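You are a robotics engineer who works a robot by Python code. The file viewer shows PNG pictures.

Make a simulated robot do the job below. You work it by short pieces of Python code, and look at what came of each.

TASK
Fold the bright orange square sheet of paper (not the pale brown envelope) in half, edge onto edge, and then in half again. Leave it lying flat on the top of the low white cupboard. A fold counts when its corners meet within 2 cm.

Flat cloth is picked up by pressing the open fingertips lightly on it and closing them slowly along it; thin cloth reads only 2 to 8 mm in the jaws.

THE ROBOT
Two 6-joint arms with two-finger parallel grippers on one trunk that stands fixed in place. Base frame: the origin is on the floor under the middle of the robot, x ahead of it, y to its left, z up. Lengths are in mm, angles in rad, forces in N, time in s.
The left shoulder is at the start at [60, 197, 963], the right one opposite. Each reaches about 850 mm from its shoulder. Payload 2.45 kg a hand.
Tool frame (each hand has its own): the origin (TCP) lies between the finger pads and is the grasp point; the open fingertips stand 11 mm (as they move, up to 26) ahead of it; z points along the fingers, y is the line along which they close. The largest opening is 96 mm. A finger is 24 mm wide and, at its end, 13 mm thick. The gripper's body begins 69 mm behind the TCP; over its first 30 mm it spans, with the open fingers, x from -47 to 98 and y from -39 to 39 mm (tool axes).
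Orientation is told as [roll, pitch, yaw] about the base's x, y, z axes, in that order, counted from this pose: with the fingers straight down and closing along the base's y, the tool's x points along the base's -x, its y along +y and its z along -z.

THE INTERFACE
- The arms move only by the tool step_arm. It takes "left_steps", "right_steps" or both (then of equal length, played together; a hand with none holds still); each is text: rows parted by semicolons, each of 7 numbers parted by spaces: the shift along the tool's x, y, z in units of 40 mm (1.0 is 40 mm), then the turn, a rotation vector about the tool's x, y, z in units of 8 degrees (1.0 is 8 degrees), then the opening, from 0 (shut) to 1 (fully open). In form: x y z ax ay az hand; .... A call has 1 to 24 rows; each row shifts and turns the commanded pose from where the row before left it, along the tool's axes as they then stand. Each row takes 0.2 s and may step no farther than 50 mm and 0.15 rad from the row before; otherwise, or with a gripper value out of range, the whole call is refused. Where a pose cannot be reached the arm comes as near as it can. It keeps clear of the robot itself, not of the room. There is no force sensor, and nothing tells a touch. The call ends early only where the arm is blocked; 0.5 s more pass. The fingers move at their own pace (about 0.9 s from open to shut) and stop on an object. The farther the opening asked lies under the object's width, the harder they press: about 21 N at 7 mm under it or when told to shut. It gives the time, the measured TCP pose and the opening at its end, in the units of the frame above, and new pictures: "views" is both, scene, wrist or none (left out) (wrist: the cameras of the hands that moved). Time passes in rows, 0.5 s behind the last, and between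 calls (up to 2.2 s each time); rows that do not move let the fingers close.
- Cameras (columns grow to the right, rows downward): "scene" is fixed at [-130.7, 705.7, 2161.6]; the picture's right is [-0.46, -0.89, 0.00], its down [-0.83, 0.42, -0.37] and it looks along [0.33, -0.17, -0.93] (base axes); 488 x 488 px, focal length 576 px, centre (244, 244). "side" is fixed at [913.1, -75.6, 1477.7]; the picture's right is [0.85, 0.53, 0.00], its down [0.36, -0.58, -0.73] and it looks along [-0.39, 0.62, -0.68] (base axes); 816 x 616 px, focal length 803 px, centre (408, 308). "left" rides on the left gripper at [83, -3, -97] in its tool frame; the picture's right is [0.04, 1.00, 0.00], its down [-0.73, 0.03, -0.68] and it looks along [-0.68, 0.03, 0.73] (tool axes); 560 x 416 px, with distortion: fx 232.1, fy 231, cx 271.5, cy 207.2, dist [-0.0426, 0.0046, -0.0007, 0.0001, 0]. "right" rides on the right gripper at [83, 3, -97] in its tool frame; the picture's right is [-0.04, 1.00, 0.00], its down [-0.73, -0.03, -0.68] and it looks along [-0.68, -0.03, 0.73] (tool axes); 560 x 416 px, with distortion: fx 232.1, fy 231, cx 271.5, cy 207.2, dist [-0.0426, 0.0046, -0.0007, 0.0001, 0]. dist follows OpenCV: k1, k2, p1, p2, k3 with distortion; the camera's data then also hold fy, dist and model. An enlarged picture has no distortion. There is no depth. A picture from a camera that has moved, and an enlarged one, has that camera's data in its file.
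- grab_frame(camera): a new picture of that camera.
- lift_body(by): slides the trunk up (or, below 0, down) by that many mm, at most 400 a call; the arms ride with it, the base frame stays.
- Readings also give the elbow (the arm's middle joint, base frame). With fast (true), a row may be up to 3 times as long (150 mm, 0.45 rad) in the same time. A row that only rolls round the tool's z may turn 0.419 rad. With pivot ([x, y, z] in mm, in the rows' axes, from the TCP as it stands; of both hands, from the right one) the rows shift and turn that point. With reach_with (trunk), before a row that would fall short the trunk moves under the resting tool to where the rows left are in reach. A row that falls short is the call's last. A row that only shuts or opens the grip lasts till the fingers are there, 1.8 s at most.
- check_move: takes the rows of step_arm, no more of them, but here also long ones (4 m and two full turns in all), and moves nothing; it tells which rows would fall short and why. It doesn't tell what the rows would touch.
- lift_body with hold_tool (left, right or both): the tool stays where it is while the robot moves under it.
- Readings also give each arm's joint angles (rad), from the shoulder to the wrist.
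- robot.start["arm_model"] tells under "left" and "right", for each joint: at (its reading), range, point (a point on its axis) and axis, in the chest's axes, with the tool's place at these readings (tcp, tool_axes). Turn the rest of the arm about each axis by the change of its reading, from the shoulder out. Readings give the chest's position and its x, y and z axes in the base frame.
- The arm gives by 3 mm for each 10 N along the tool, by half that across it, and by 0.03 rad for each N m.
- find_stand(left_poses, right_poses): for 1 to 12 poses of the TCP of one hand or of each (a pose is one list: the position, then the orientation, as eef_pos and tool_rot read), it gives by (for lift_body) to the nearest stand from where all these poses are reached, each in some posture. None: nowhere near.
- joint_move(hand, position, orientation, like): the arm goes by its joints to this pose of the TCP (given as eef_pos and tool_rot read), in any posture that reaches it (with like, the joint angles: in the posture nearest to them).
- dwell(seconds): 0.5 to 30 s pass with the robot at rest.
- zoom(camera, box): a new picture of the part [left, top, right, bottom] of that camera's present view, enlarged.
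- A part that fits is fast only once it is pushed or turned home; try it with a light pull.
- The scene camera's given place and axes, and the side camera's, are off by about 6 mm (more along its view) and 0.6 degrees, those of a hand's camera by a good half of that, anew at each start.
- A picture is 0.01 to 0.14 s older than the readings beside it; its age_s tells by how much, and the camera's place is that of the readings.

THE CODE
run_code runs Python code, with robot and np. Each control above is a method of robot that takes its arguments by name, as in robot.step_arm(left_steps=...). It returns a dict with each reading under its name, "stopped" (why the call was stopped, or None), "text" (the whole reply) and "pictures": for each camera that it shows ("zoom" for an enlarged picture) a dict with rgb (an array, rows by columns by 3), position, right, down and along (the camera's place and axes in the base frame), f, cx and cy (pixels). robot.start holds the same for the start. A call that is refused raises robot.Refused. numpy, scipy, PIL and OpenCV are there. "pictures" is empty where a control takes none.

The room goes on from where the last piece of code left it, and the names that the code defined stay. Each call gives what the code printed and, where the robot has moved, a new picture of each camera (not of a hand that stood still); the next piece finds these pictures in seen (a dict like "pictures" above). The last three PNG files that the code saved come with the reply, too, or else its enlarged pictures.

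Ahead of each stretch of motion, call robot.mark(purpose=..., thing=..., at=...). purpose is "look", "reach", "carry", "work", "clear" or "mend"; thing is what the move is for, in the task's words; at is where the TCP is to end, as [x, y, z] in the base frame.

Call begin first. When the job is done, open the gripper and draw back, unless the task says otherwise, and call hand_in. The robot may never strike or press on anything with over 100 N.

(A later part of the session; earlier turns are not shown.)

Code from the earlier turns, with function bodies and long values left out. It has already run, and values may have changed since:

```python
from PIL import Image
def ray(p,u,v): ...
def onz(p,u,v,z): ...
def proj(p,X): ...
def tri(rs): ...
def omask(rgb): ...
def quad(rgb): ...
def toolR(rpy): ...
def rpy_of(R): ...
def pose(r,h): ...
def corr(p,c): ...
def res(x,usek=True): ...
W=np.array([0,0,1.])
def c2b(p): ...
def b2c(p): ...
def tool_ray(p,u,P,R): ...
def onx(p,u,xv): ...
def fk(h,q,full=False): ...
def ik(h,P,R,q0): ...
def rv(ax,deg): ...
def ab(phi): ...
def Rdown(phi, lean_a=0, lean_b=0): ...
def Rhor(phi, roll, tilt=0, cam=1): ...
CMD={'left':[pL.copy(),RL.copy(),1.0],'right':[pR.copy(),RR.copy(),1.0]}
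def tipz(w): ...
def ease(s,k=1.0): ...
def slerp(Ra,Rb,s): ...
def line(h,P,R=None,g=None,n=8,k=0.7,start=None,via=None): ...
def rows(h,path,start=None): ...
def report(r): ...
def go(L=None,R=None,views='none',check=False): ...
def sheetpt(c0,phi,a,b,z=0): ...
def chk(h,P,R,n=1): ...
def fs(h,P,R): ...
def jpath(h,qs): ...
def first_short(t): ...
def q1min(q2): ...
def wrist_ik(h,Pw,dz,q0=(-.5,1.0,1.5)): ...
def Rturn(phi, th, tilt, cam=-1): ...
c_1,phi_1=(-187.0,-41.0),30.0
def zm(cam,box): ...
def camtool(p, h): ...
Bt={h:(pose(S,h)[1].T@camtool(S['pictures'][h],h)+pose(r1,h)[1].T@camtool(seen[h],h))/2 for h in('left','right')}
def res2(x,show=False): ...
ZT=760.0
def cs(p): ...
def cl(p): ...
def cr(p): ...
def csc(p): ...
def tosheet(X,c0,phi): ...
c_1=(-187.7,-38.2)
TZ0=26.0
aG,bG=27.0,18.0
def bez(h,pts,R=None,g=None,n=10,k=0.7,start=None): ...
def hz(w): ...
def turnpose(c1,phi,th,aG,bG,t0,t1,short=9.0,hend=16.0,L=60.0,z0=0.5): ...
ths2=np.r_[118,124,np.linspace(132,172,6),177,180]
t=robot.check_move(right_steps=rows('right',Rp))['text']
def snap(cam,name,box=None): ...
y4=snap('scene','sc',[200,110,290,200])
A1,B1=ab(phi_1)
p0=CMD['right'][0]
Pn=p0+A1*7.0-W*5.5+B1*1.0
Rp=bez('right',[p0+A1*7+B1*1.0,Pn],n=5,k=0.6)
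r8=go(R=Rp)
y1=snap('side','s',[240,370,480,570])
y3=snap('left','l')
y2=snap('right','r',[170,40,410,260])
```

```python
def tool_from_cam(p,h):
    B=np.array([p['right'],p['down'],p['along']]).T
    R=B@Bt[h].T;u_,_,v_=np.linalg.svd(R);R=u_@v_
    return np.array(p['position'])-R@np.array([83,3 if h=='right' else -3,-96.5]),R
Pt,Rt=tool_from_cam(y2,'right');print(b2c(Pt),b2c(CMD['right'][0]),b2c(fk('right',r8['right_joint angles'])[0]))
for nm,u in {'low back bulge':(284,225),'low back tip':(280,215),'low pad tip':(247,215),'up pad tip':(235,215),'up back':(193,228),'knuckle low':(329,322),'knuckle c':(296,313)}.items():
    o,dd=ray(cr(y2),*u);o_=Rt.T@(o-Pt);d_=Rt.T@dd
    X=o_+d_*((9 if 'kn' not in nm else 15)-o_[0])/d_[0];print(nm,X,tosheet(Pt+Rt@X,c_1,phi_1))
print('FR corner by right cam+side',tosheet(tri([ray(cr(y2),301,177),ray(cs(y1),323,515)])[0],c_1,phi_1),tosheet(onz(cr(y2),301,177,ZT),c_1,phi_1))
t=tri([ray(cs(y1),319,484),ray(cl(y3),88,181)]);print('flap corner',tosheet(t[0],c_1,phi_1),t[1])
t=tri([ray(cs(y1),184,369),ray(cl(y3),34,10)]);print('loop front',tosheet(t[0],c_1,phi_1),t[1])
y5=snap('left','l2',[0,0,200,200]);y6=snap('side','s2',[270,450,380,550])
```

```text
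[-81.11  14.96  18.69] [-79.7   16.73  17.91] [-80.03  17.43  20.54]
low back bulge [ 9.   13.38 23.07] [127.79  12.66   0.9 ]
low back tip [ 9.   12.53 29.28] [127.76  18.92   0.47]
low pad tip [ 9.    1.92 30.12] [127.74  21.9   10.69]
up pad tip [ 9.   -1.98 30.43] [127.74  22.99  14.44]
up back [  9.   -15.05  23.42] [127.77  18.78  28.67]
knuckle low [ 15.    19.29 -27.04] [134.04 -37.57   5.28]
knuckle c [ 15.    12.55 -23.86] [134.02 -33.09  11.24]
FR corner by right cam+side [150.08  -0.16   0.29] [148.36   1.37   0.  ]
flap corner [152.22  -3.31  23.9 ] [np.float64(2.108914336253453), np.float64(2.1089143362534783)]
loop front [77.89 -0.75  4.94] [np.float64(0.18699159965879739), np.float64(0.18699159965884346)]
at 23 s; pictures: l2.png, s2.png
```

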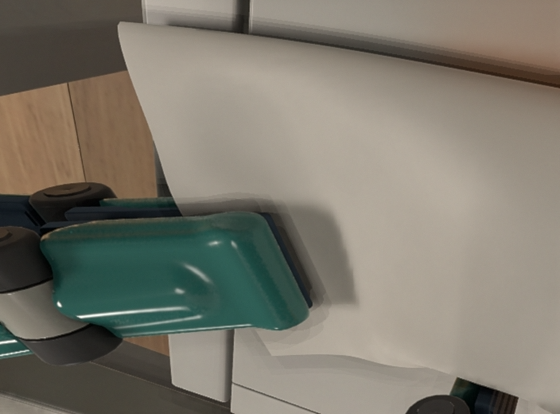

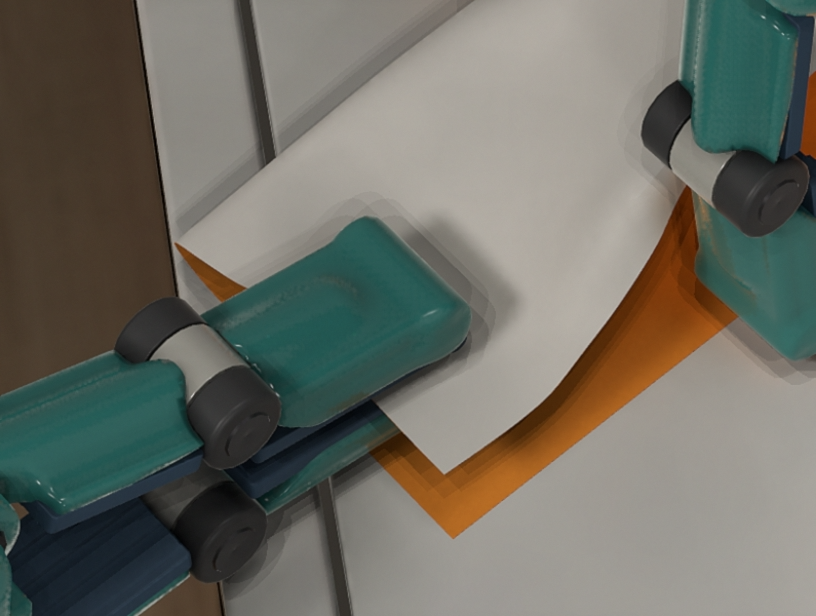

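```python
Rp=line('right',CMD['right'][0]-W*1.5,n=2)
RLc=Rdown(phi_1)
p0=CMD['left'][0];wC=46
PLc=sheetpt(c_1,phi_1,90,92,62)+W*hz(wC)
Lp=[list(CMD['left'])]*2+bez('left',[p0+W*25,p0+W*50+A1*25,p0+W*135+A1*10,PLc+W*30+A1*8,PLc],RLc,wC/96,n=14,k=0.6)
for P,R,g in Lp: print(tosheet(P+R[:,2]*hz(96*g),c_1,phi_1),round(96*g))
t=robot.check_move(left_steps=rows('left',Lp))['text'];print(t)
if 'every row' in t:
    robot.mark(purpose='reach',thing='fold of the orange sheet',at=[float(v) for v in PLc])
    r9=go(Lp,Rp)
    y1=snap('side','s',[240,370,480,570]);y2=snap('right','r',[130,40,370,260]);y4=snap('scene','sc',[200,110,290,200])
```

```text
[154.5  92.   -1.6] 40
[154.5  92.   -1.6] 40
[154.81  92.     3.09] 40
[156.08  92.    10.06] 40
[158.23  92.    19.61] 40
[160.48  92.    32.  ] 41
[161.49  92.    46.8 ] 42
[159.72  92.    62.57] 42
[154.1   92.    76.93] 43
[144.52  92.    87.29] 44
[132.03  92.    91.82] 45
[118.59  92.    90.26] 46
[106.5   92.    84.02] 46
[97.53 92.   75.62] 46
[92.23 92.   67.7 ] 46
[90. 92. 62.] 46
every row is in reach
left tcp [-155.49   85.52   86.4 ] err [ 0.27 -0.95 -1.07] rot err [-0.16 -0.29 -0.11] w 45.8 tip [-155.37   85.45   62.2 ] q [ 0.22  0.75  0.    1.17 -0.37  1.17 -0.34]
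right tcp [-77.68  17.5   17.  ] err [2.02 0.77 0.59] rot err [0.43 0.25 0.03] w 1.6 tip [-90.2   39.16  11.91] q [-0.36  1.41  0.    1.22  1.87  0.79  2.04]
t 26.5 stopped None chest [1.0, 0.4, 962.0]
at 27 s; pictures: scene, left, side, s.png, r.png, sc.png
```

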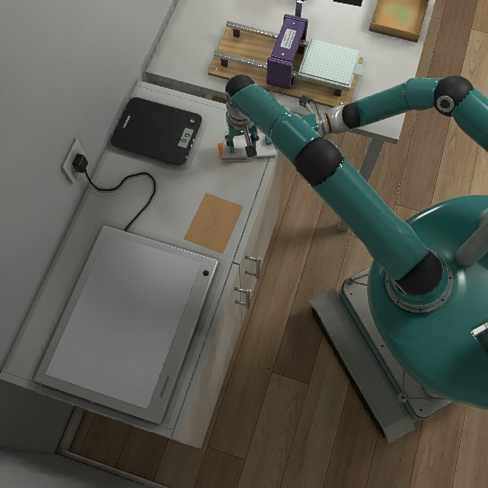

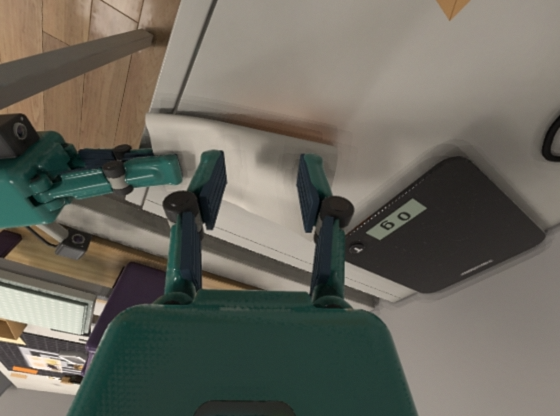

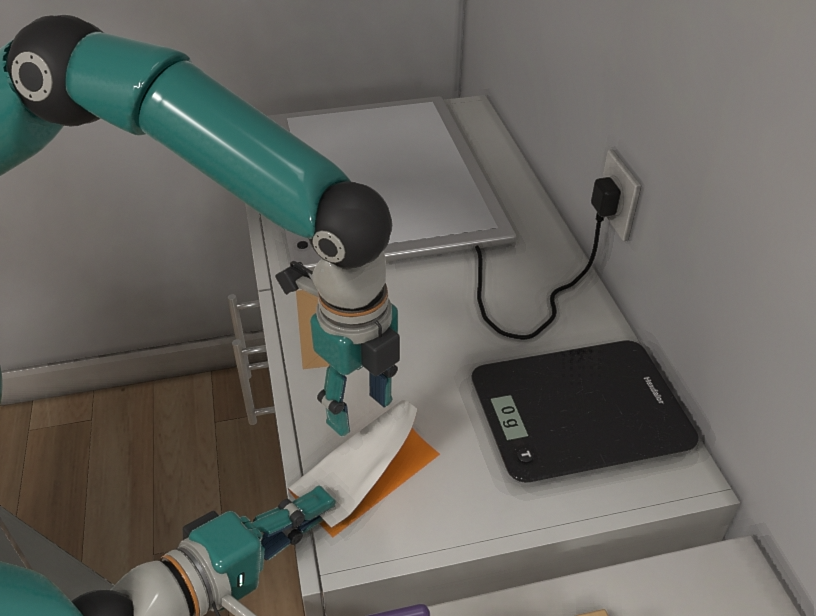

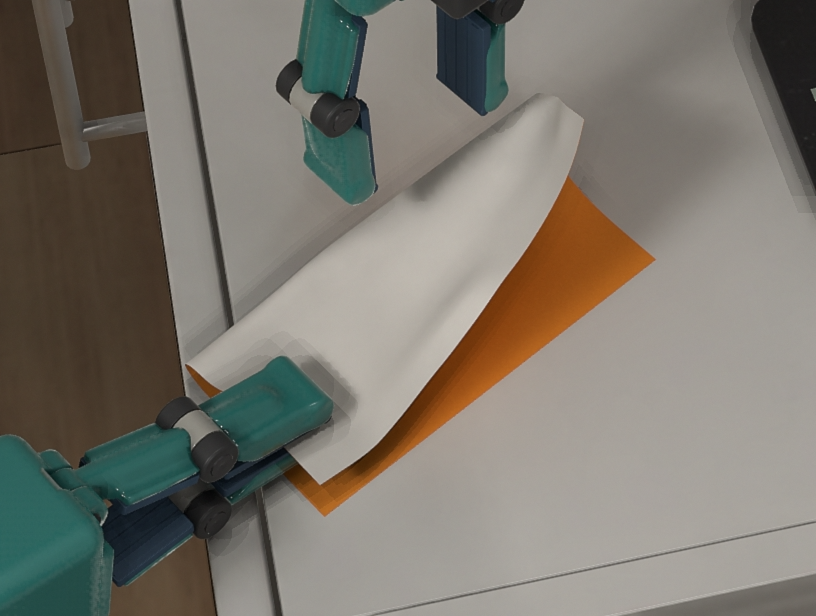

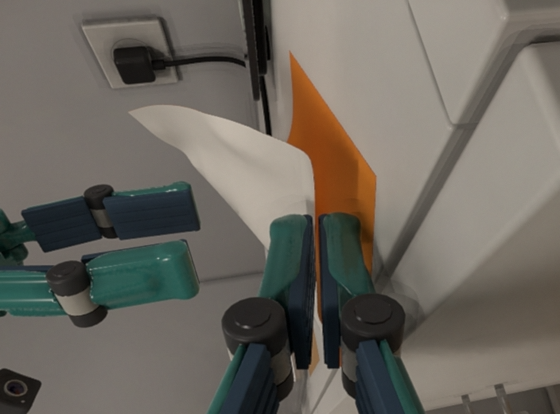

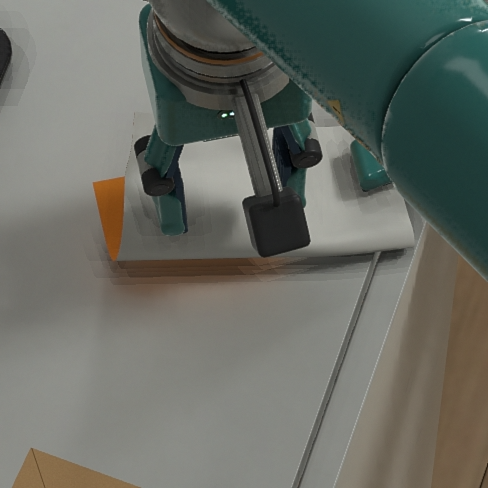

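```python
t=tri([ray(cs(y1),584,119),ray(cr(y2),128,112),ray(csc(y4),133,112)]);print('far corner',tosheet(t[0],c_1,phi_1),t[1])
print('lower',tosheet(onz(cs(y1),325,516,ZT),c_1,phi_1),tosheet(onz(cs(y1),656,259,ZT),c_1,phi_1))
def LP(a,b,z,w=None,c=None,phi=None): return sheetpt(c or c_1,phi_1 if phi is None else phi,a,b,z)+W*hz(w or wC)
Pe=LP(81,72,-2.9)
Lp=bez('left',[LP(86,72,50),LP(84,72,22),LP(81,72,8),Pe],n=11,k=0.8)
Lp+=[Lp[-1]]
t=robot.check_move(left_steps=rows('left',Lp))['text'];print(t)
if 'every row' in t:
    robot.mark(purpose='work',thing='fold of the orange sheet',at=[float(v) for v in Pe])
    r10=go(Lp)
    y1=snap('side','s',[240,370,480,570]);y2=snap('right','r',[130,40,370,260]);y4=snap('scene','sc',[200,110,290,200])
```

```text
far corner [138.17 129.13  81.38] [np.float64(0.7821659551883249), np.float64(0.7984878735189872), np.float64(0.027424818942156814)]
lower [151.65   0.37   0.  ] [152.21 151.03   0.  ]
every row is in reach
left tcp [-151.8    63.95   25.8 ] err [ 1.75 -0.71  3.23] rot err [-0.11 -0.26 -0.11] w 46.1 tip [-151.69   63.9     1.64] q [ 0.23  0.78  0.    1.34 -0.41  0.97 -0.27]
right tcp [-77.89  17.43  17.  ] err [1.8  0.7  0.59] rot err [0.42 0.04 0.03] w 1.6 tip [-90.39  39.09  11.86] q [-0.37  1.41  0.    1.22  1.87  0.79  2.04]
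t 29.0 stopped None chest [0.6, 0.2, 962.1]
at 29 s; pictures: scene, left, side, s.png, r.png, sc.png
```

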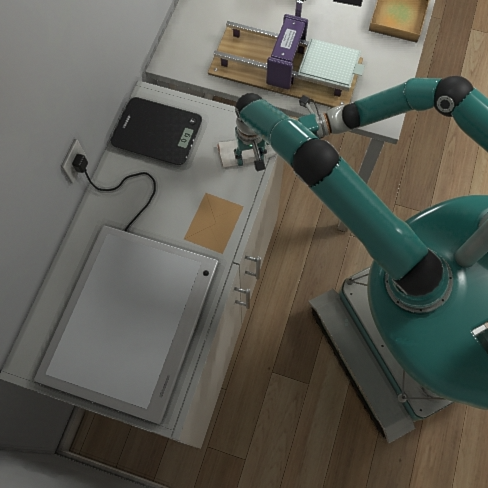

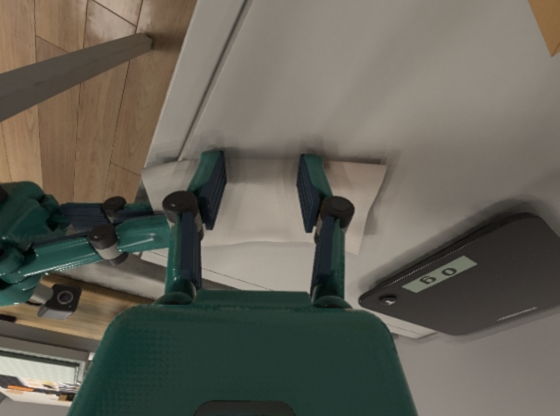

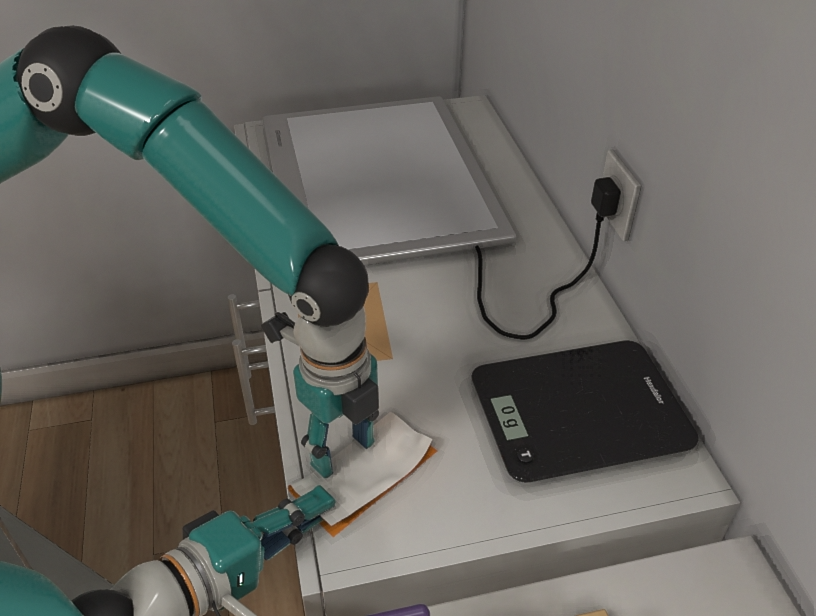

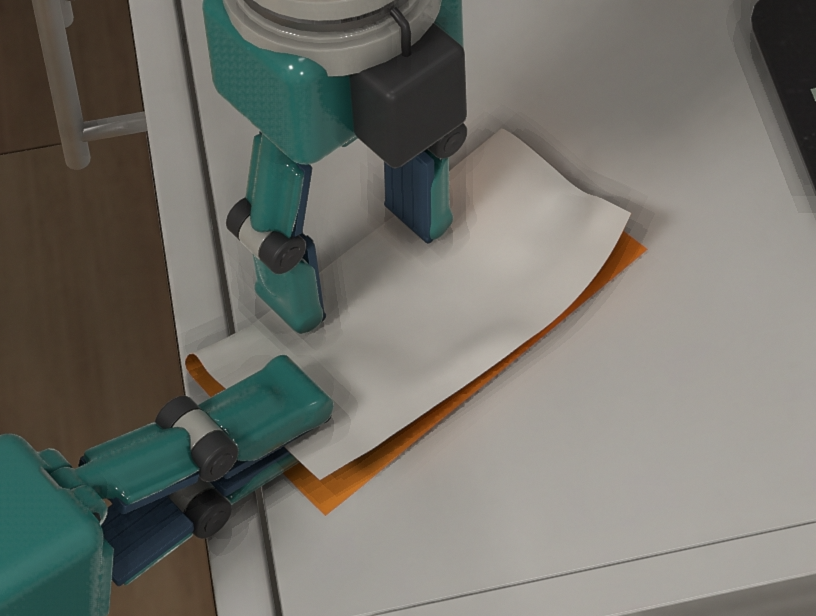

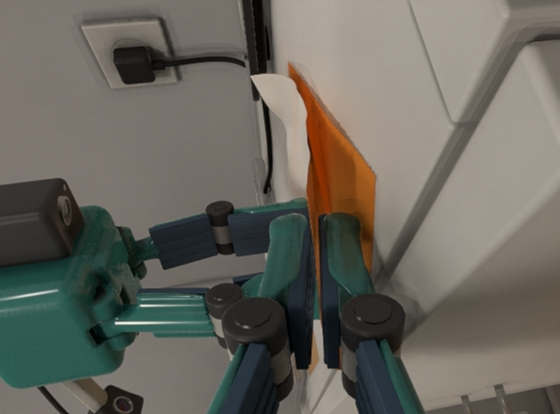

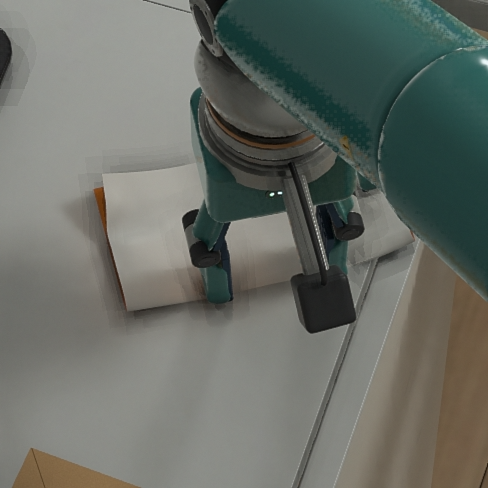

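```python
def T(*rs):
    X,e_=tri(rs);return tosheet(X,c_1,phi_1),np.round(e_,1)
print('flap far',T(ray(cs(y1),631,213),ray(cr(y2),250,76),ray(csc(y4),103,174)))
print('low far',T(ray(cs(y1),648,250),ray(cr(y2),289,61),ray(csc(y4),94,188)))
print('crease far',T(ray(cs(y1),503,128),ray(csc(y4),128,310),ray(cl(seen['left']),386,165)))
print('low front',T(ray(cs(y1),327,515),ray(cr(y2),375,177)))
y3=snap('left','l',[120,110,420,300]);y6=snap('side','s2',[340,390,460,490])
```

```text
flap far (array([143.89, 146.27,  21.31]), array([0.8, 0.9, 0.6]))
low far (array([148.54, 150.74,   0.55]), array([0.8, 0.7, 0.5]))
crease far (array([ 73.36, 148.18,   4.3 ]), array([1.1, 0.7, 0.9]))
low front (array([152.13,   1.24,  -0.26]), array([0.4, 0.4]))
at 29 s; pictures: l.png, s2.png
```

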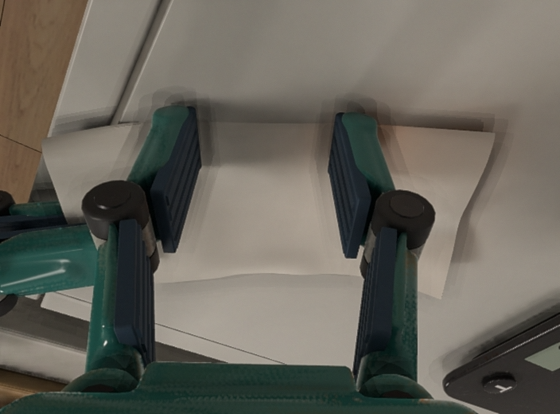

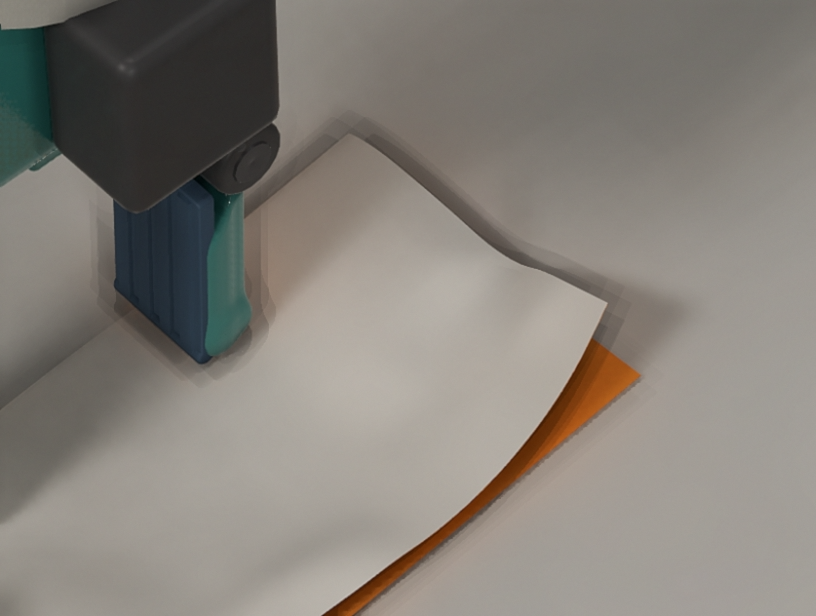

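```python
def hop(a,b,z,w,h=16,n=7,c=None,phi=None,R=None):
    p0=CMD['left'][0];Pe=LP(a,b,z,w,c,phi)
    L_=bez('left',[p0+W*(h*1.33+4),Pe+W*(h*1.33+4),Pe],R,w/96,n=n,k=0.5)
    return L_+[L_[-1]],Pe
Lp,Pe=hop(79,104,-3.5,56,h=14)
robot.mark(purpose='work',thing='fold of the orange sheet',at=[float(v) for v in Pe])
r11=go(Lp)
y1=snap('side','s',[260,380,460,550]);y2=snap('right','r',[130,40,370,260]);y3=snap('left','l',[90,110,400,300])
```

```text
left tcp [-170.82   91.29   23.8 ] err [ 0.46 -0.08  3.33] rot err [ 0.45 -0.2  -0.05] w 56.7 tip [-170.74   91.47    1.25] q [ 0.28  0.81  0.    1.25 -0.4   1.   -0.34]
right tcp [-77.75  17.29  17.  ] err [1.94 0.56 0.59] rot err [0.34 0.06 0.09] w 1.6 tip [-90.27  38.93  11.83] q [-0.37  1.41  0.    1.22  1.87  0.79  2.04]
t 31.9 stopped None chest [0.6, 0.2, 961.9]
at 32 s; pictures: scene, left, side, s.png, r.png, l.png
```

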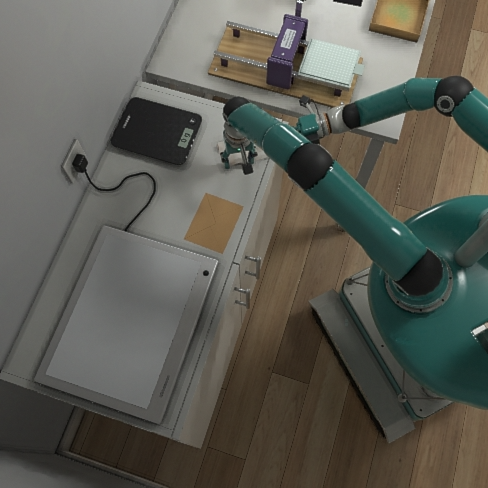

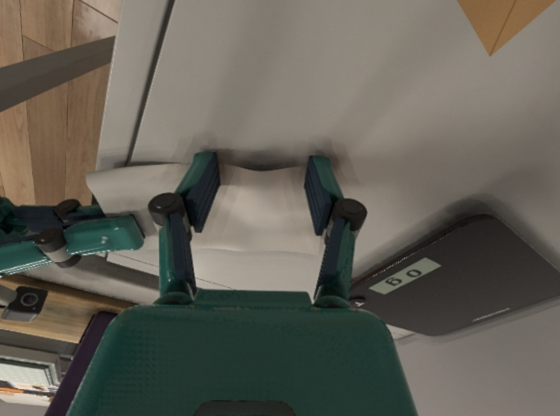

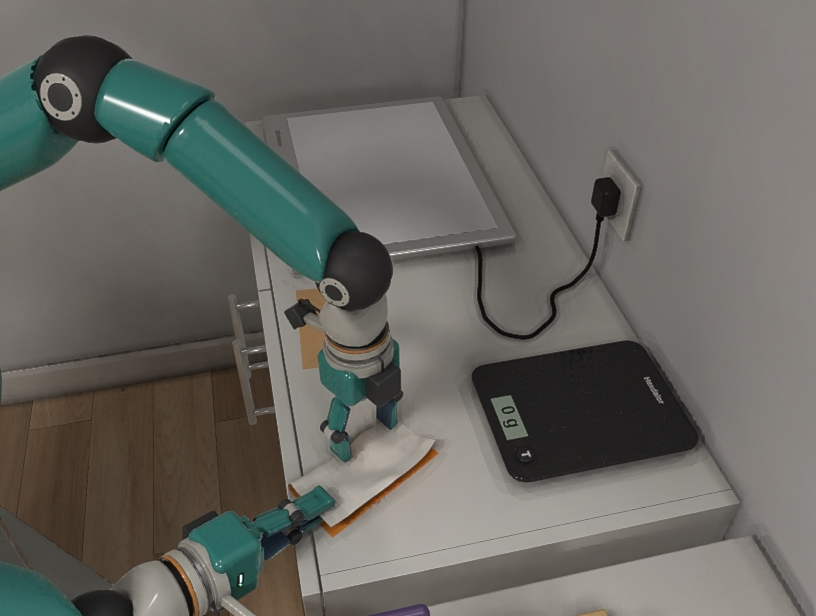

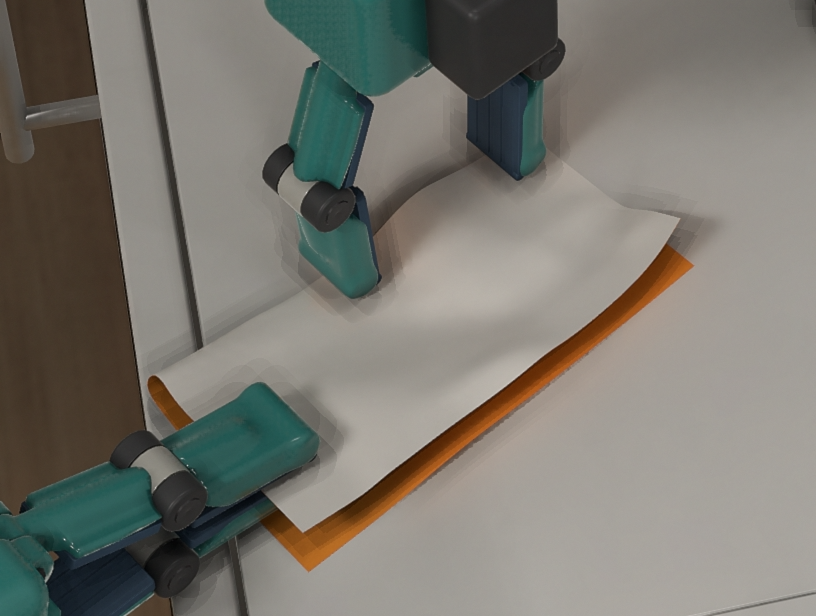

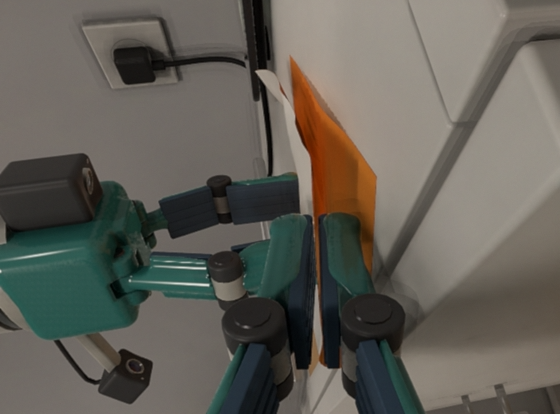

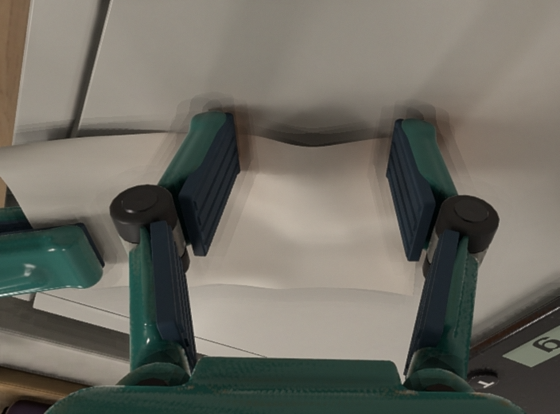

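```python
from math import comb
def bezpt(C,s):
    m=len(C)-1;return sum(comb(m,j)*s**j*(1-s)**(m-j)*np.array(C[j],float) for j in range(m+1))
P0,R0c,_=CMD['right'];tip0=tosheet(P0+R0c[:,2]*TZ0,c_1,phi_1);print(tip0)
gO=9/96
Rp=[[P0+W*4,R0c,0.0],[P0+W*7,R0c,gO],[P0+W*7.5,R0c,gO],[P0+W*7.5,R0c,gO]]
for db in (4,12,22): Rp.append([P0+W*7.5-R0c[:,2]*db,R0c,gO])
tipA=tosheet(Rp[-1][0]+R0c[:,2]*TZ0,c_1,phi_1)
C=[tipA,tipA+[-2,-55,12],(70,-60,48),(27,-55,15),(27,-34,4)]
n=23
for i in range(1,n+1):
    s=i/n;th=180*(1-ease(s,0.15));R=Rturn(phi_1,th,7+5*th/180)
    Rp.append([sheetpt(c_1,phi_1,*bezpt(C,ease(s,0.0) if s<0 else 1-(1-s)**1.25))-R[:,2]*TZ0,R,gO+(44/96-gO)*min(1,2*s)])
q=np.array(r11['right_joint angles'])
for P,R,g in Rp[::2]:
    q,er=ik('right',P,R,q);print(tosheet(P+R[:,2]*TZ0,c_1,phi_1),b2c(P+R[:,2]*TZ0),'cam',b2c(P+R@[98,0,-97]),'wr',b2c(fk('right',q,True)[2][5]),round(q[0]-q1min(q[1]),3),round(er,1))
# left: quarter turn of the folded sheet about its middle, to the fold-2 place
cen0=sheetpt(c_1,phi_1,112.0,75.5,0);cen1=sheetpt(c_1,phi_1,75.5,37.5,0)
Pl,Rl,gl=CMD['left'];Pl=Pl+W*1.5
Lp=[list(CMD['left'])]*6+[[Pl,Rl,gl]]*3
m=17
for i in range(1,m+1):
    s=ease(i/m,0.7);Q_=rv(W,-90.5*s)
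    Lp.append([cen0+(cen1-cen0)*s**1.5+Q_@(Pl-cen0),Q_@Rl,gl])
q=np.array(r11['left_joint angles'])
for P,R,g in Lp[9::3]+[Lp[-1]]:
    q,er=ik('left',P,R,q);print(b2c(P),'fingers',b2c(P+R[:,1]*34)[:2],b2c(P-R[:,1]*34)[:2],'cam',b2c(P+R@[98,0,-80]),q,round(er,1))
Lp=Lp+[Lp[-1]]*(len(Rp)-len(Lp))
print(robot.check_move(left_steps=rows('left',Lp[:24]),right_steps=rows('right',Rp[:24]))['text'])
print(robot.check_move(left_steps=rows('left',Lp[1::2]),right_steps=rows('right',Rp[1::2]))['text'])
```

```text
[121.  19.  11.]
[121.  19.  15.] [-92.41  38.75  15.  ] cam [ 52.62 -16.44  40.57] wr [  28.63 -170.99   66.61] 0.122 0.0
[121.   19.   18.5] [-92.41  38.75  18.5 ] cam [ 52.62 -16.44  44.07] wr [  28.63 -170.99   70.11] 0.122 0.0
[121.    15.09  19.33] [-90.45  35.37  19.33] cam [ 54.57 -19.83  44.9 ] wr [  30.59 -174.38   70.94] 0.131 0.0
[121.    -2.52  23.07] [-81.65  20.12  23.07] cam [ 63.38 -35.08  48.65] wr [  39.39 -189.62   74.68] 0.171 0.0
[117.14 -22.74  28.08] [-74.88   0.68  28.08] cam [ 62.83 -59.1   74.94] wr [  36.42 -215.43   75.18] 0.207 0.0
[108.57 -36.65  31.96] [-75.35 -15.66  31.96] cam [ 50.9  -82.72  97.52] wr [  28.99 -237.12   69.04] 0.226 0.0
[ 97.01 -45.63  34.01] [-80.87 -29.21  34.01] cam [  30.67 -105.57  114.4 ] wr [  21.69 -253.33   57.68] 0.235 0.0
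[ 83.94 -50.8   33.97] [-89.61 -40.22  33.97] cam [   4.97 -127.1   124.75] wr [  17.24 -263.33   44.61] 0.239 0.0
[ 70.62 -53.03  31.91] [-100.02  -48.81   31.91] cam [ -23.94 -146.82  128.55] wr [  15.81 -267.64   33.92] 0.242 0.0
[ 58.1  -53.03  28.16] [-110.87  -55.07   28.16] cam [ -54.32 -164.44  126.  ] wr [  15.48 -268.01   28.34] 0.241 0.0
[ 47.18 -51.32  23.26] [-121.18  -59.06   23.26] cam [ -84.61 -179.75  117.22] wr [  13.58 -266.71   28.14] 0.235 0.0
[ 38.43 -48.34  17.85] [-130.25  -60.84   17.85] cam [-113.03 -192.36  102.36] wr [   8.35 -265.58   31.3 ] 0.222 0.0
[ 32.19 -44.44  12.61] [-137.6   -60.59   12.61] cam [-137.57 -201.7    82.03] wr [  -0.2  -265.36   34.86] 0.204 0.0
[ 28.51 -40.01   8.13] [-143.    -58.59    8.13] cam [-156.34 -207.24   57.72] wr [ -10.5  -265.82   36.51] 0.181 0.0
[ 27.1  -35.63   4.92] [-146.42  -55.51    4.92] cam [-168.1  -208.95   31.71] wr [ -20.31 -266.39   35.44] 0.159 0.0
[-170.98   92.83   21.97] fingers [-186.82  122.91] [-155.14   62.74] cam [-257.69   47.17  101.97] [ 0.29  0.82  0.    1.24 -0.4   1.01 -0.38] 0.0
[-168.49   98.81   21.97] fingers [-177.14  131.69] [-159.84   65.93] cam [-263.27   73.87  101.97] [ 0.29  0.84  0.    1.2  -0.39  1.03 -0.62] 0.0
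[-162.06  102.15   21.97] fingers [-159.36  136.04] [-164.76   68.25] cam [-259.75  109.93  101.97] [ 0.28  0.87  0.    1.15 -0.39  1.05 -0.96] 0.0
[-151.79   98.39   21.97] fingers [-136.92  128.96] [-166.66   67.81] cam [-239.91  141.26  101.97] [ 0.26  0.88  0.    1.14 -0.39  1.06 -1.32] 0.0
[-141.01   87.9    21.97] fingers [-116.87  111.84] [-165.16   63.96] cam [-210.02  157.49  101.97] [ 0.24  0.87  0.    1.17 -0.4   1.05 -1.62] 0.0
[-133.72   76.96   21.97] fingers [-104.8    94.84] [-162.63   59.08] cam [-185.25  160.31  101.97] [ 0.22  0.86  0.    1.21 -0.4   1.03 -1.81] 0.0
[-132.51   74.78   21.97] fingers [-102.92   91.52] [-162.1    58.04] cam [-180.77  160.08  101.97] [ 0.21  0.86  0.    1.22 -0.4   1.02 -1.85] 0.0
every row is in reach
every row is in reach
at 32 s; pictures: scene, side
```

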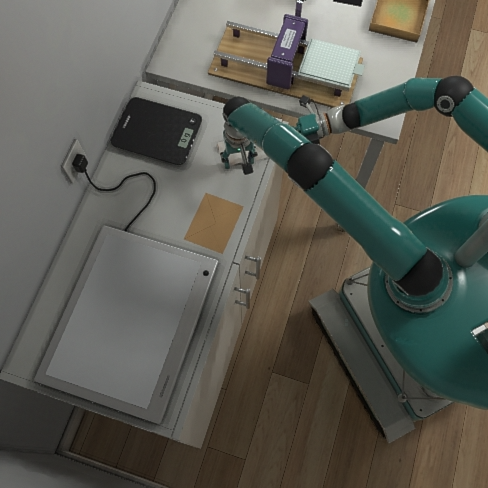

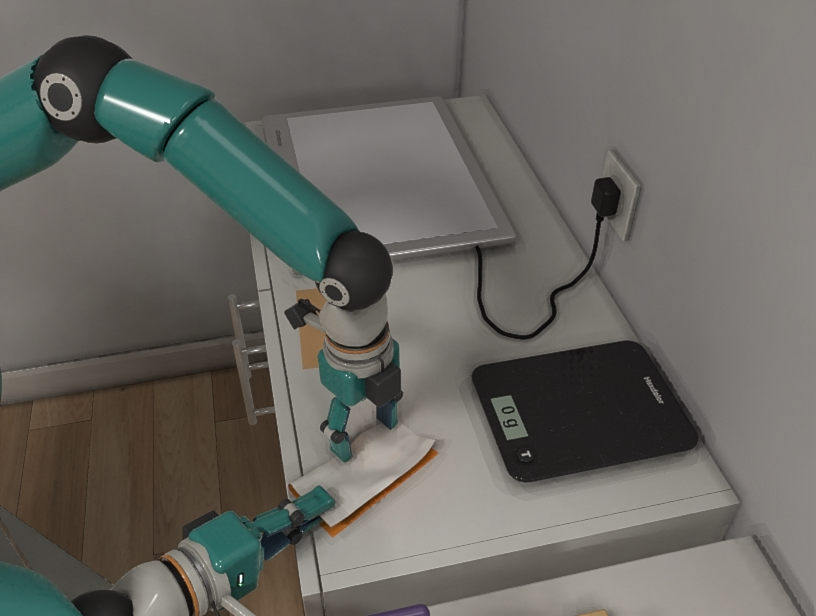

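```python
Rp1=Rp[:7]+[[P0+W*7.5-R0c[:,2]*29-A1*1,R0c,gO]]
robot.mark(purpose='clear',thing='orange sheet of paper',at=[float(v) for v in Rp1[-1][0]])
r12=go(R=Rp1)
y1=snap('side','s',[260,380,460,550]);y2=snap('right','r',[170,40,410,260]);y3=snap('left','l',[60,110,400,300])
```

```text
left tcp [-170.32   91.93   24.9 ] err [0.96 0.56 4.43] rot err [ 0.09 -0.28  0.01] w 54.3 tip [-170.21   91.96    1.94] q [ 0.28  0.81  0.    1.24 -0.4   1.01 -0.34]
right tcp [-65.58  -7.42  30.7 ] err [0.79 0.92 0.76] rot err [0.3  0.24 0.03] w 9.2 tip [-78.28  14.53  25.49] q [-0.33  1.32  0.    1.36  1.89  0.81  1.98]
t 34.5 stopped None chest [0.7, 0.2, 962.0]
at 35 s; pictures: scene, right, side, s.png, r.png, l.png
```

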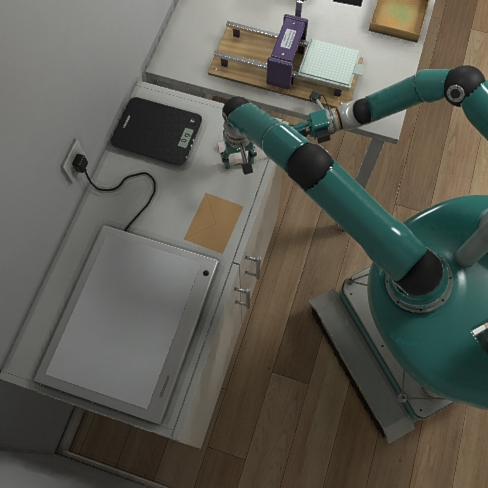

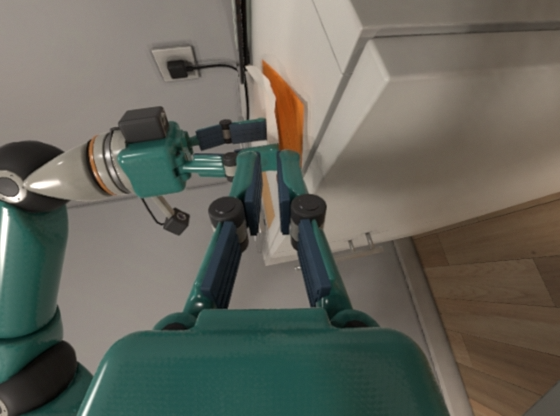

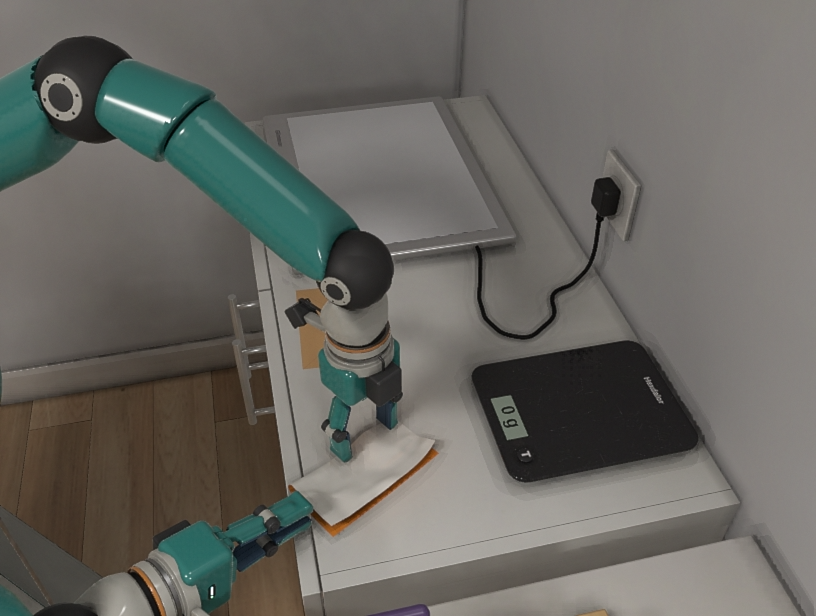

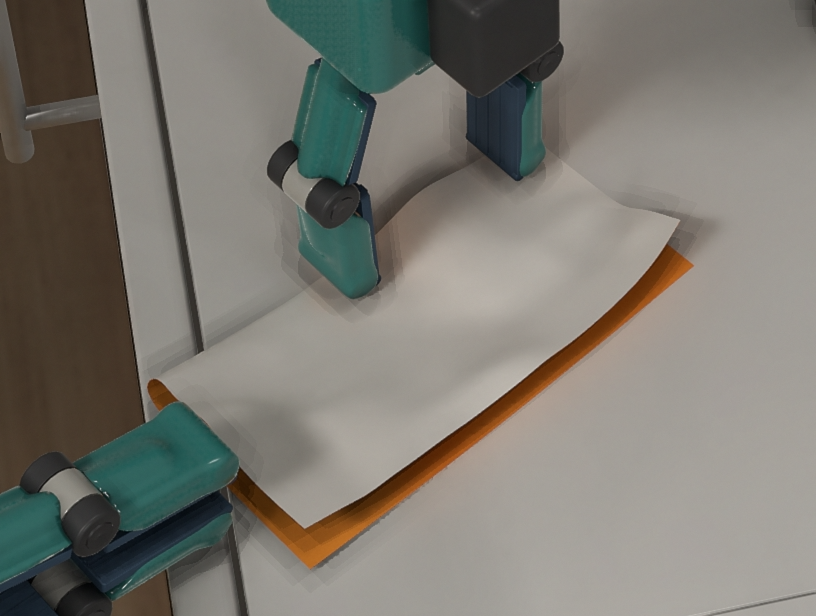

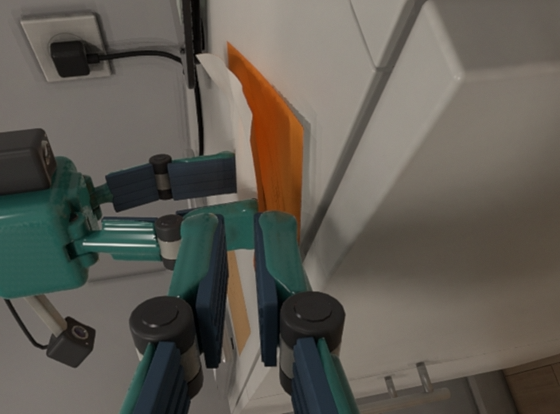

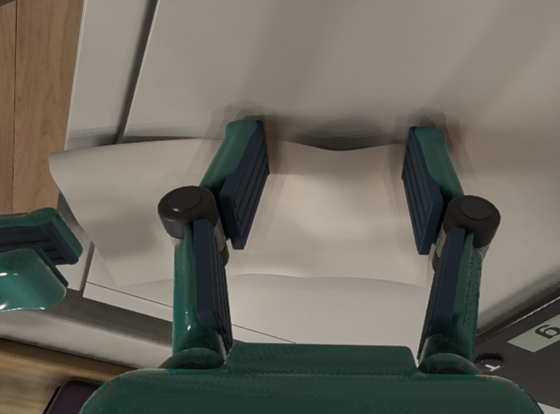

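```python
P0,R0c,_=CMD['right'];tipA=tosheet(P0+R0c[:,2]*TZ0,c_1,phi_1)
C=[tipA,tipA+[-8,-35,16],(70,-52,52),(27,-52,22),(27,-34,7)]
n=23;Rp=[]
for i in range(1,n+1):
    s=i/n;th=180*(1-ease(s,0.15));R=rv(A1,-12)@Rturn(phi_1,th,0)
    Rp.append([sheetpt(c_1,phi_1,*bezpt(C,ease(s,0.3)))-R[:,2]*TZ0,R,52/96])
for i in range(5): Rp[i][2]=gO
Pl,Rl,gl=CMD['left'];Pl=Pl+W*1.5
Lp=[[Pl,Rl,gl]]*3
m=20
for i in range(1,m+1):
    s=ease(i/m,0.7);Q_=rv(W,-90.5*s)
    Lp.append([cen0+(cen1-cen0)*s**1.5+Q_@(Pl-cen0),Q_@Rl,gl])
q=np.array(r12['right_joint angles'])
for i,(P,R,g) in enumerate(Rp):
    q,er=ik('right',P,R,q);wr=b2c(fk('right',q,True)[2][5])
    Q_=Lp[i][1]@Rl.T;cor=[b2c(Lp[i][0]+Q_@(sheetpt(c_1,phi_1,*k)-Pl))[:2] for k in((151,0),(75,0))]
    if i%2==0: print(b2c(P+R[:,2]*TZ0),'cam',b2c(P+R@[98,0,-97]),'wr',wr,round(np.hypot(max(35-wr[0],0),wr[2])),round(q[0]-q1min(q[1]),3),round(er,1),cor)
t=robot.check_move(left_steps=rows('left',Lp),right_steps=rows('right',Rp))['text'];print(t)
if 'every row' in t:
    robot.mark(purpose='work',thing='orange sheet of paper',at=[float(v) for v in Lp[-1][0]])
    r13=go(Lp,Rp)
    y1=snap('side','s',[220,380,440,560]);y2=snap('right','r',[170,40,410,260]);y3=snap('left','l',[120,110,480,330])
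```

```text
[-78.     9.33  26.55] cam [ 65.22 -44.12  63.47] wr [  43.04 -200.42   78.14] 78 0.195 0.0 [array([-56.93,  37.3 ]), array([-122.75,   -0.7 ])]
[-77.33  -0.31  30.81] cam [ 58.26 -52.44  91.07] wr [  43.7  -210.07   82.38] 82 0.212 0.0 [array([-56.93,  37.3 ]), array([-122.75,   -0.7 ])]
[-79.3  -10.73  34.76] cam [ 42.99 -65.05 117.4 ] wr [  41.74 -220.5    86.3 ] 86 0.226 0.0 [array([-60.88,  31.28]), array([-129.47,   -1.45])]
[-84.17 -21.39  37.64] cam [ 19.52 -81.78 139.31] wr [  36.87 -231.16   89.15] 89 0.234 0.0 [array([-68.66,  20.94]), array([-140.95,   -2.53])]
[-91.69 -31.7   38.76] cam [ -10.69 -101.89  153.85] wr [  29.36 -241.47   90.25] 90 0.236 0.0 [array([-80.61,   7.93]), array([-155.84,   -2.87])]
[-101.19  -41.08   37.72] cam [ -44.97 -124.08  158.89] wr [  19.88 -250.84   89.17] 90 0.231 0.0 [array([-96.47,  -5.7 ]), array([-172.36,   -1.51])]
[-111.68  -48.92   34.47] cam [ -79.99 -146.59  153.59] wr [   9.41 -258.67   85.91] 90 0.221 0.0 [array([-115.15,  -18.  ]), array([-188.47,    1.99])]
[-122.08  -54.71   29.42] cam [-112.29 -167.45  138.63] wr [  -0.96 -264.44   80.84] 88 0.206 0.0 [array([-134.85,  -27.59]), array([-202.36,    7.31])]
[-131.39  -58.06   23.3 ] cam [-138.94 -184.86  116.02] wr [ -10.24 -267.79   74.72] 87 0.189 0.0 [array([-153.52,  -33.95]), array([-212.85,   13.54])]
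[-138.88  -58.88   17.  ] cam [-158.02 -197.52   88.72] wr [ -17.7  -268.59   68.43] 86 0.172 0.0 [array([-169.32,  -37.38]), array([-219.69,   19.53])]
[-144.17  -57.37   11.38] cam [-168.85 -204.9    59.95] wr [ -22.97 -267.07   62.81] 85 0.157 0.0 [array([-180.94,  -38.76]), array([-223.42,   24.26])]
[-147.32  -54.14    7.  ] cam [-172.03 -207.34   32.57] wr [ -26.11 -263.83   58.45] 85 0.145 0.0 [array([-187.57,  -39.1 ]), array([-225.  ,   27.05])]
every row is in reach
left tcp [-130.7    75.63   24.5 ] err [1.81 0.85 2.53] rot err [ 0.28 -0.04  0.32] w 54.3 tip [-130.68   75.74    1.54] q [ 0.21  0.85  0.    1.22 -0.41  1.03 -1.84]
right tcp [-135.2   -74.27   11.8 ] err [-0.6   1.9  -0.61] rot err [ 0.01 -0.06  0.12] w 51.5 tip [-146.68  -54.46    6.93] q [-0.4   1.26  0.    1.76  2.2   0.95 -1.56]
t 39.6 stopped None chest [0.9, 0.3, 961.9]
at 40 s; pictures: scene, right, left, side, s.png, r.png, l.png
```

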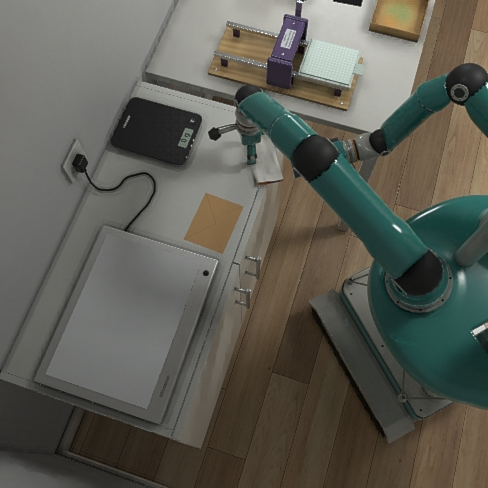

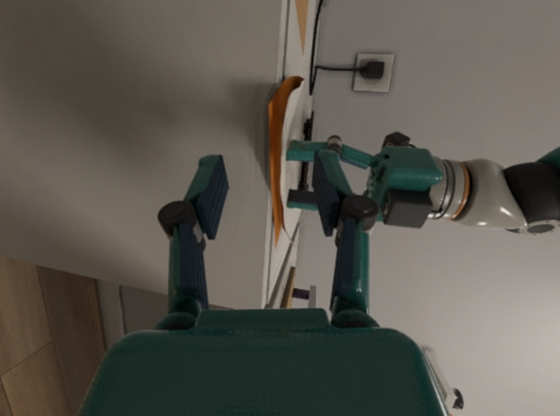

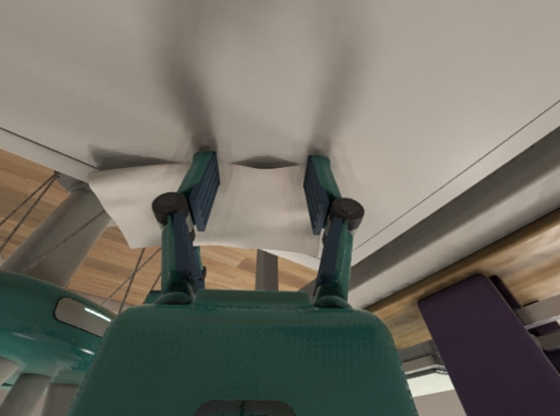

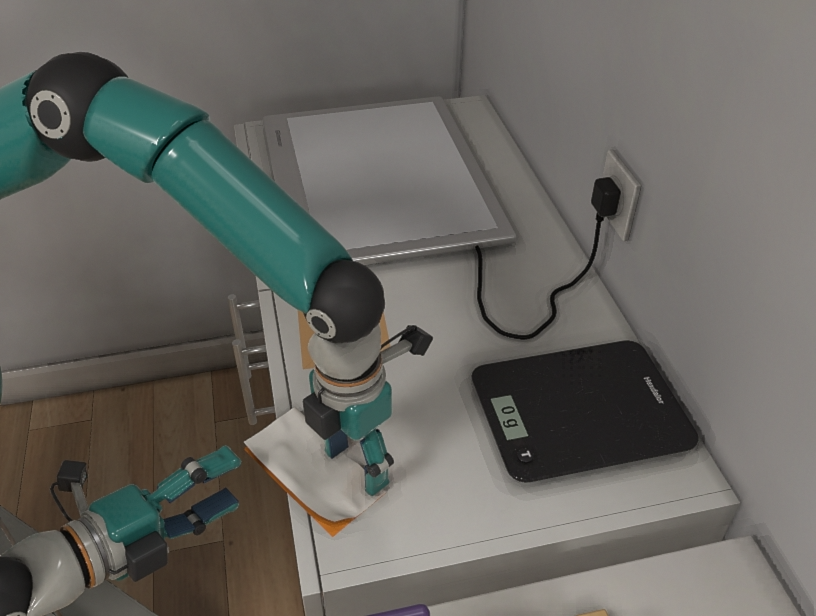

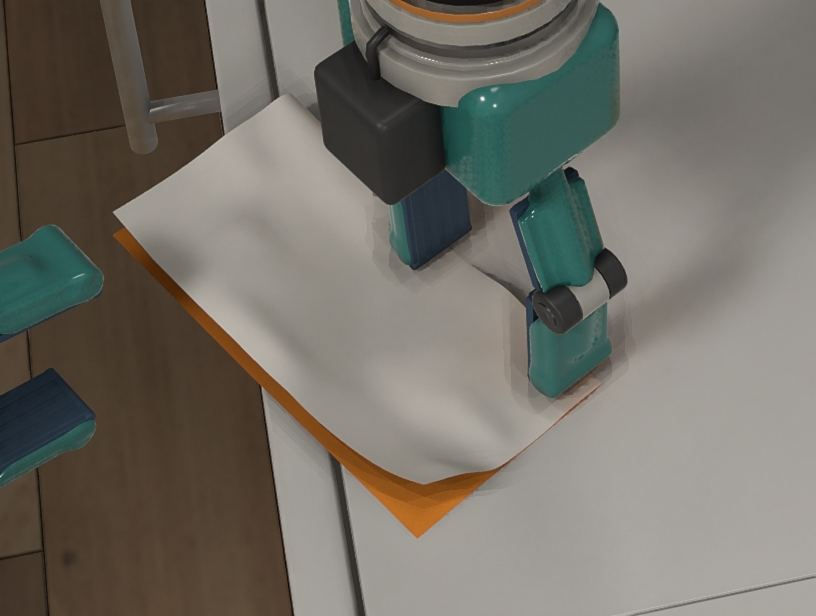

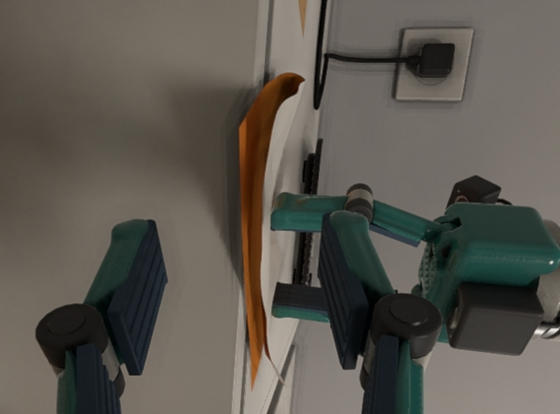

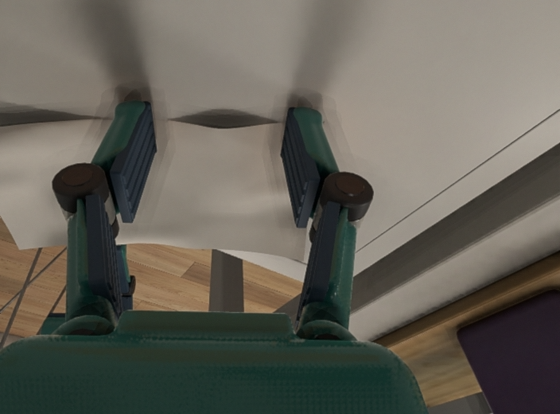

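```python
print('top FL',T(ray(cs(y1),113,212),ray(cr(y2),271,132)))
print('low FL',T(ray(cs(y1),113,237),ray(cr(y2),239,126)))
print('crease L',T(ray(cs(y1),289,93),ray(cr(y2),304,79),ray(cl(seen['left']),88,174)))
print('low FR',T(ray(cs(y1),418,539),ray(cr(y2),251,392)))
print('top FR',T(ray(cs(y1),423,484),ray(cr(y2),286,386)))
print('crease R',tosheet(onz(cs(y1),603,383,ZT+1),c_1,phi_1))
for u in ((112,117),(165,119),(283,123)): print(tosheet(onz(cl(y3),*u,ZT+1.5),c_1,phi_1))
```

```text
top FL (array([ 0.6 , -0.53, 11.21]), array([0.6, 0.6]))
low FL (array([-0.69, -1.77, -0.28]), array([0.3, 0.3]))
crease L (array([ 1.94, 70.69, 13.32]), array([1.8, 1.2, 2.1]))
low FR (array([151.09,   0.49,  -1.12]), array([0.2, 0.2]))
top FR (array([148.34,   6.25,  18.72]), array([0.1, 0.1]))
crease R [148.99  75.24   1.  ]
[62.68 75.74  1.5 ]
[84.13 75.6   1.5 ]
[132.63  75.5    1.5 ]
at 40 s; pictures: none, as the robot has not moved
```

```python
def hop(a,b,z,w,h=16,n=8,R=None,hold=1,c=None,phi=None):
    p0,_,g0=CMD['left'];Pe=LP(a,b,z,w,c,phi)
    L_=bez('left',[p0+W*(h*1.33+4),Pe+W*(h*1.33+4),Pe],R,w/96,n=n,k=0.5)
    for i,l in enumerate(L_): l[2]=g0 if i==0 else w/96
    return L_+[L_[-1]]*hold,Pe
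Lp,Pe=hop(57,71,-3.5,76,h=26,n=9,R=Rdown(phi_1-90))
robot.mark(purpose='work',thing='fold of the orange sheet',at=[float(v) for v in Pe])
r14=go(Lp)
y1=snap('side','s',[220,380,440,560]);y2=snap('right','r',[170,40,410,260]);y3=snap('left','l',[100,100,460,320])
```

```text
left tcp [-173.47   51.28   19.3 ] err [ 0.36 -0.51  3.37] rot err [ 0.14 -0.25  0.11] w 76.7 tip [-173.4    51.32    1.37] q [ 0.26  0.73  0.    1.47 -0.43  0.9  -1.82]
right tcp [-135.2   -74.55   11.9 ] err [-0.6   1.62 -0.51] rot err [-0.05  0.04  0.01] w 51.5 tip [-146.65  -54.73    7.03] q [-0.4   1.26  0.    1.76  2.2   0.95 -1.56]
t 42.4 stopped None chest [0.7, 0.2, 962.0]
at 43 s; pictures: scene, left, side, s.png, r.png, l.png
```

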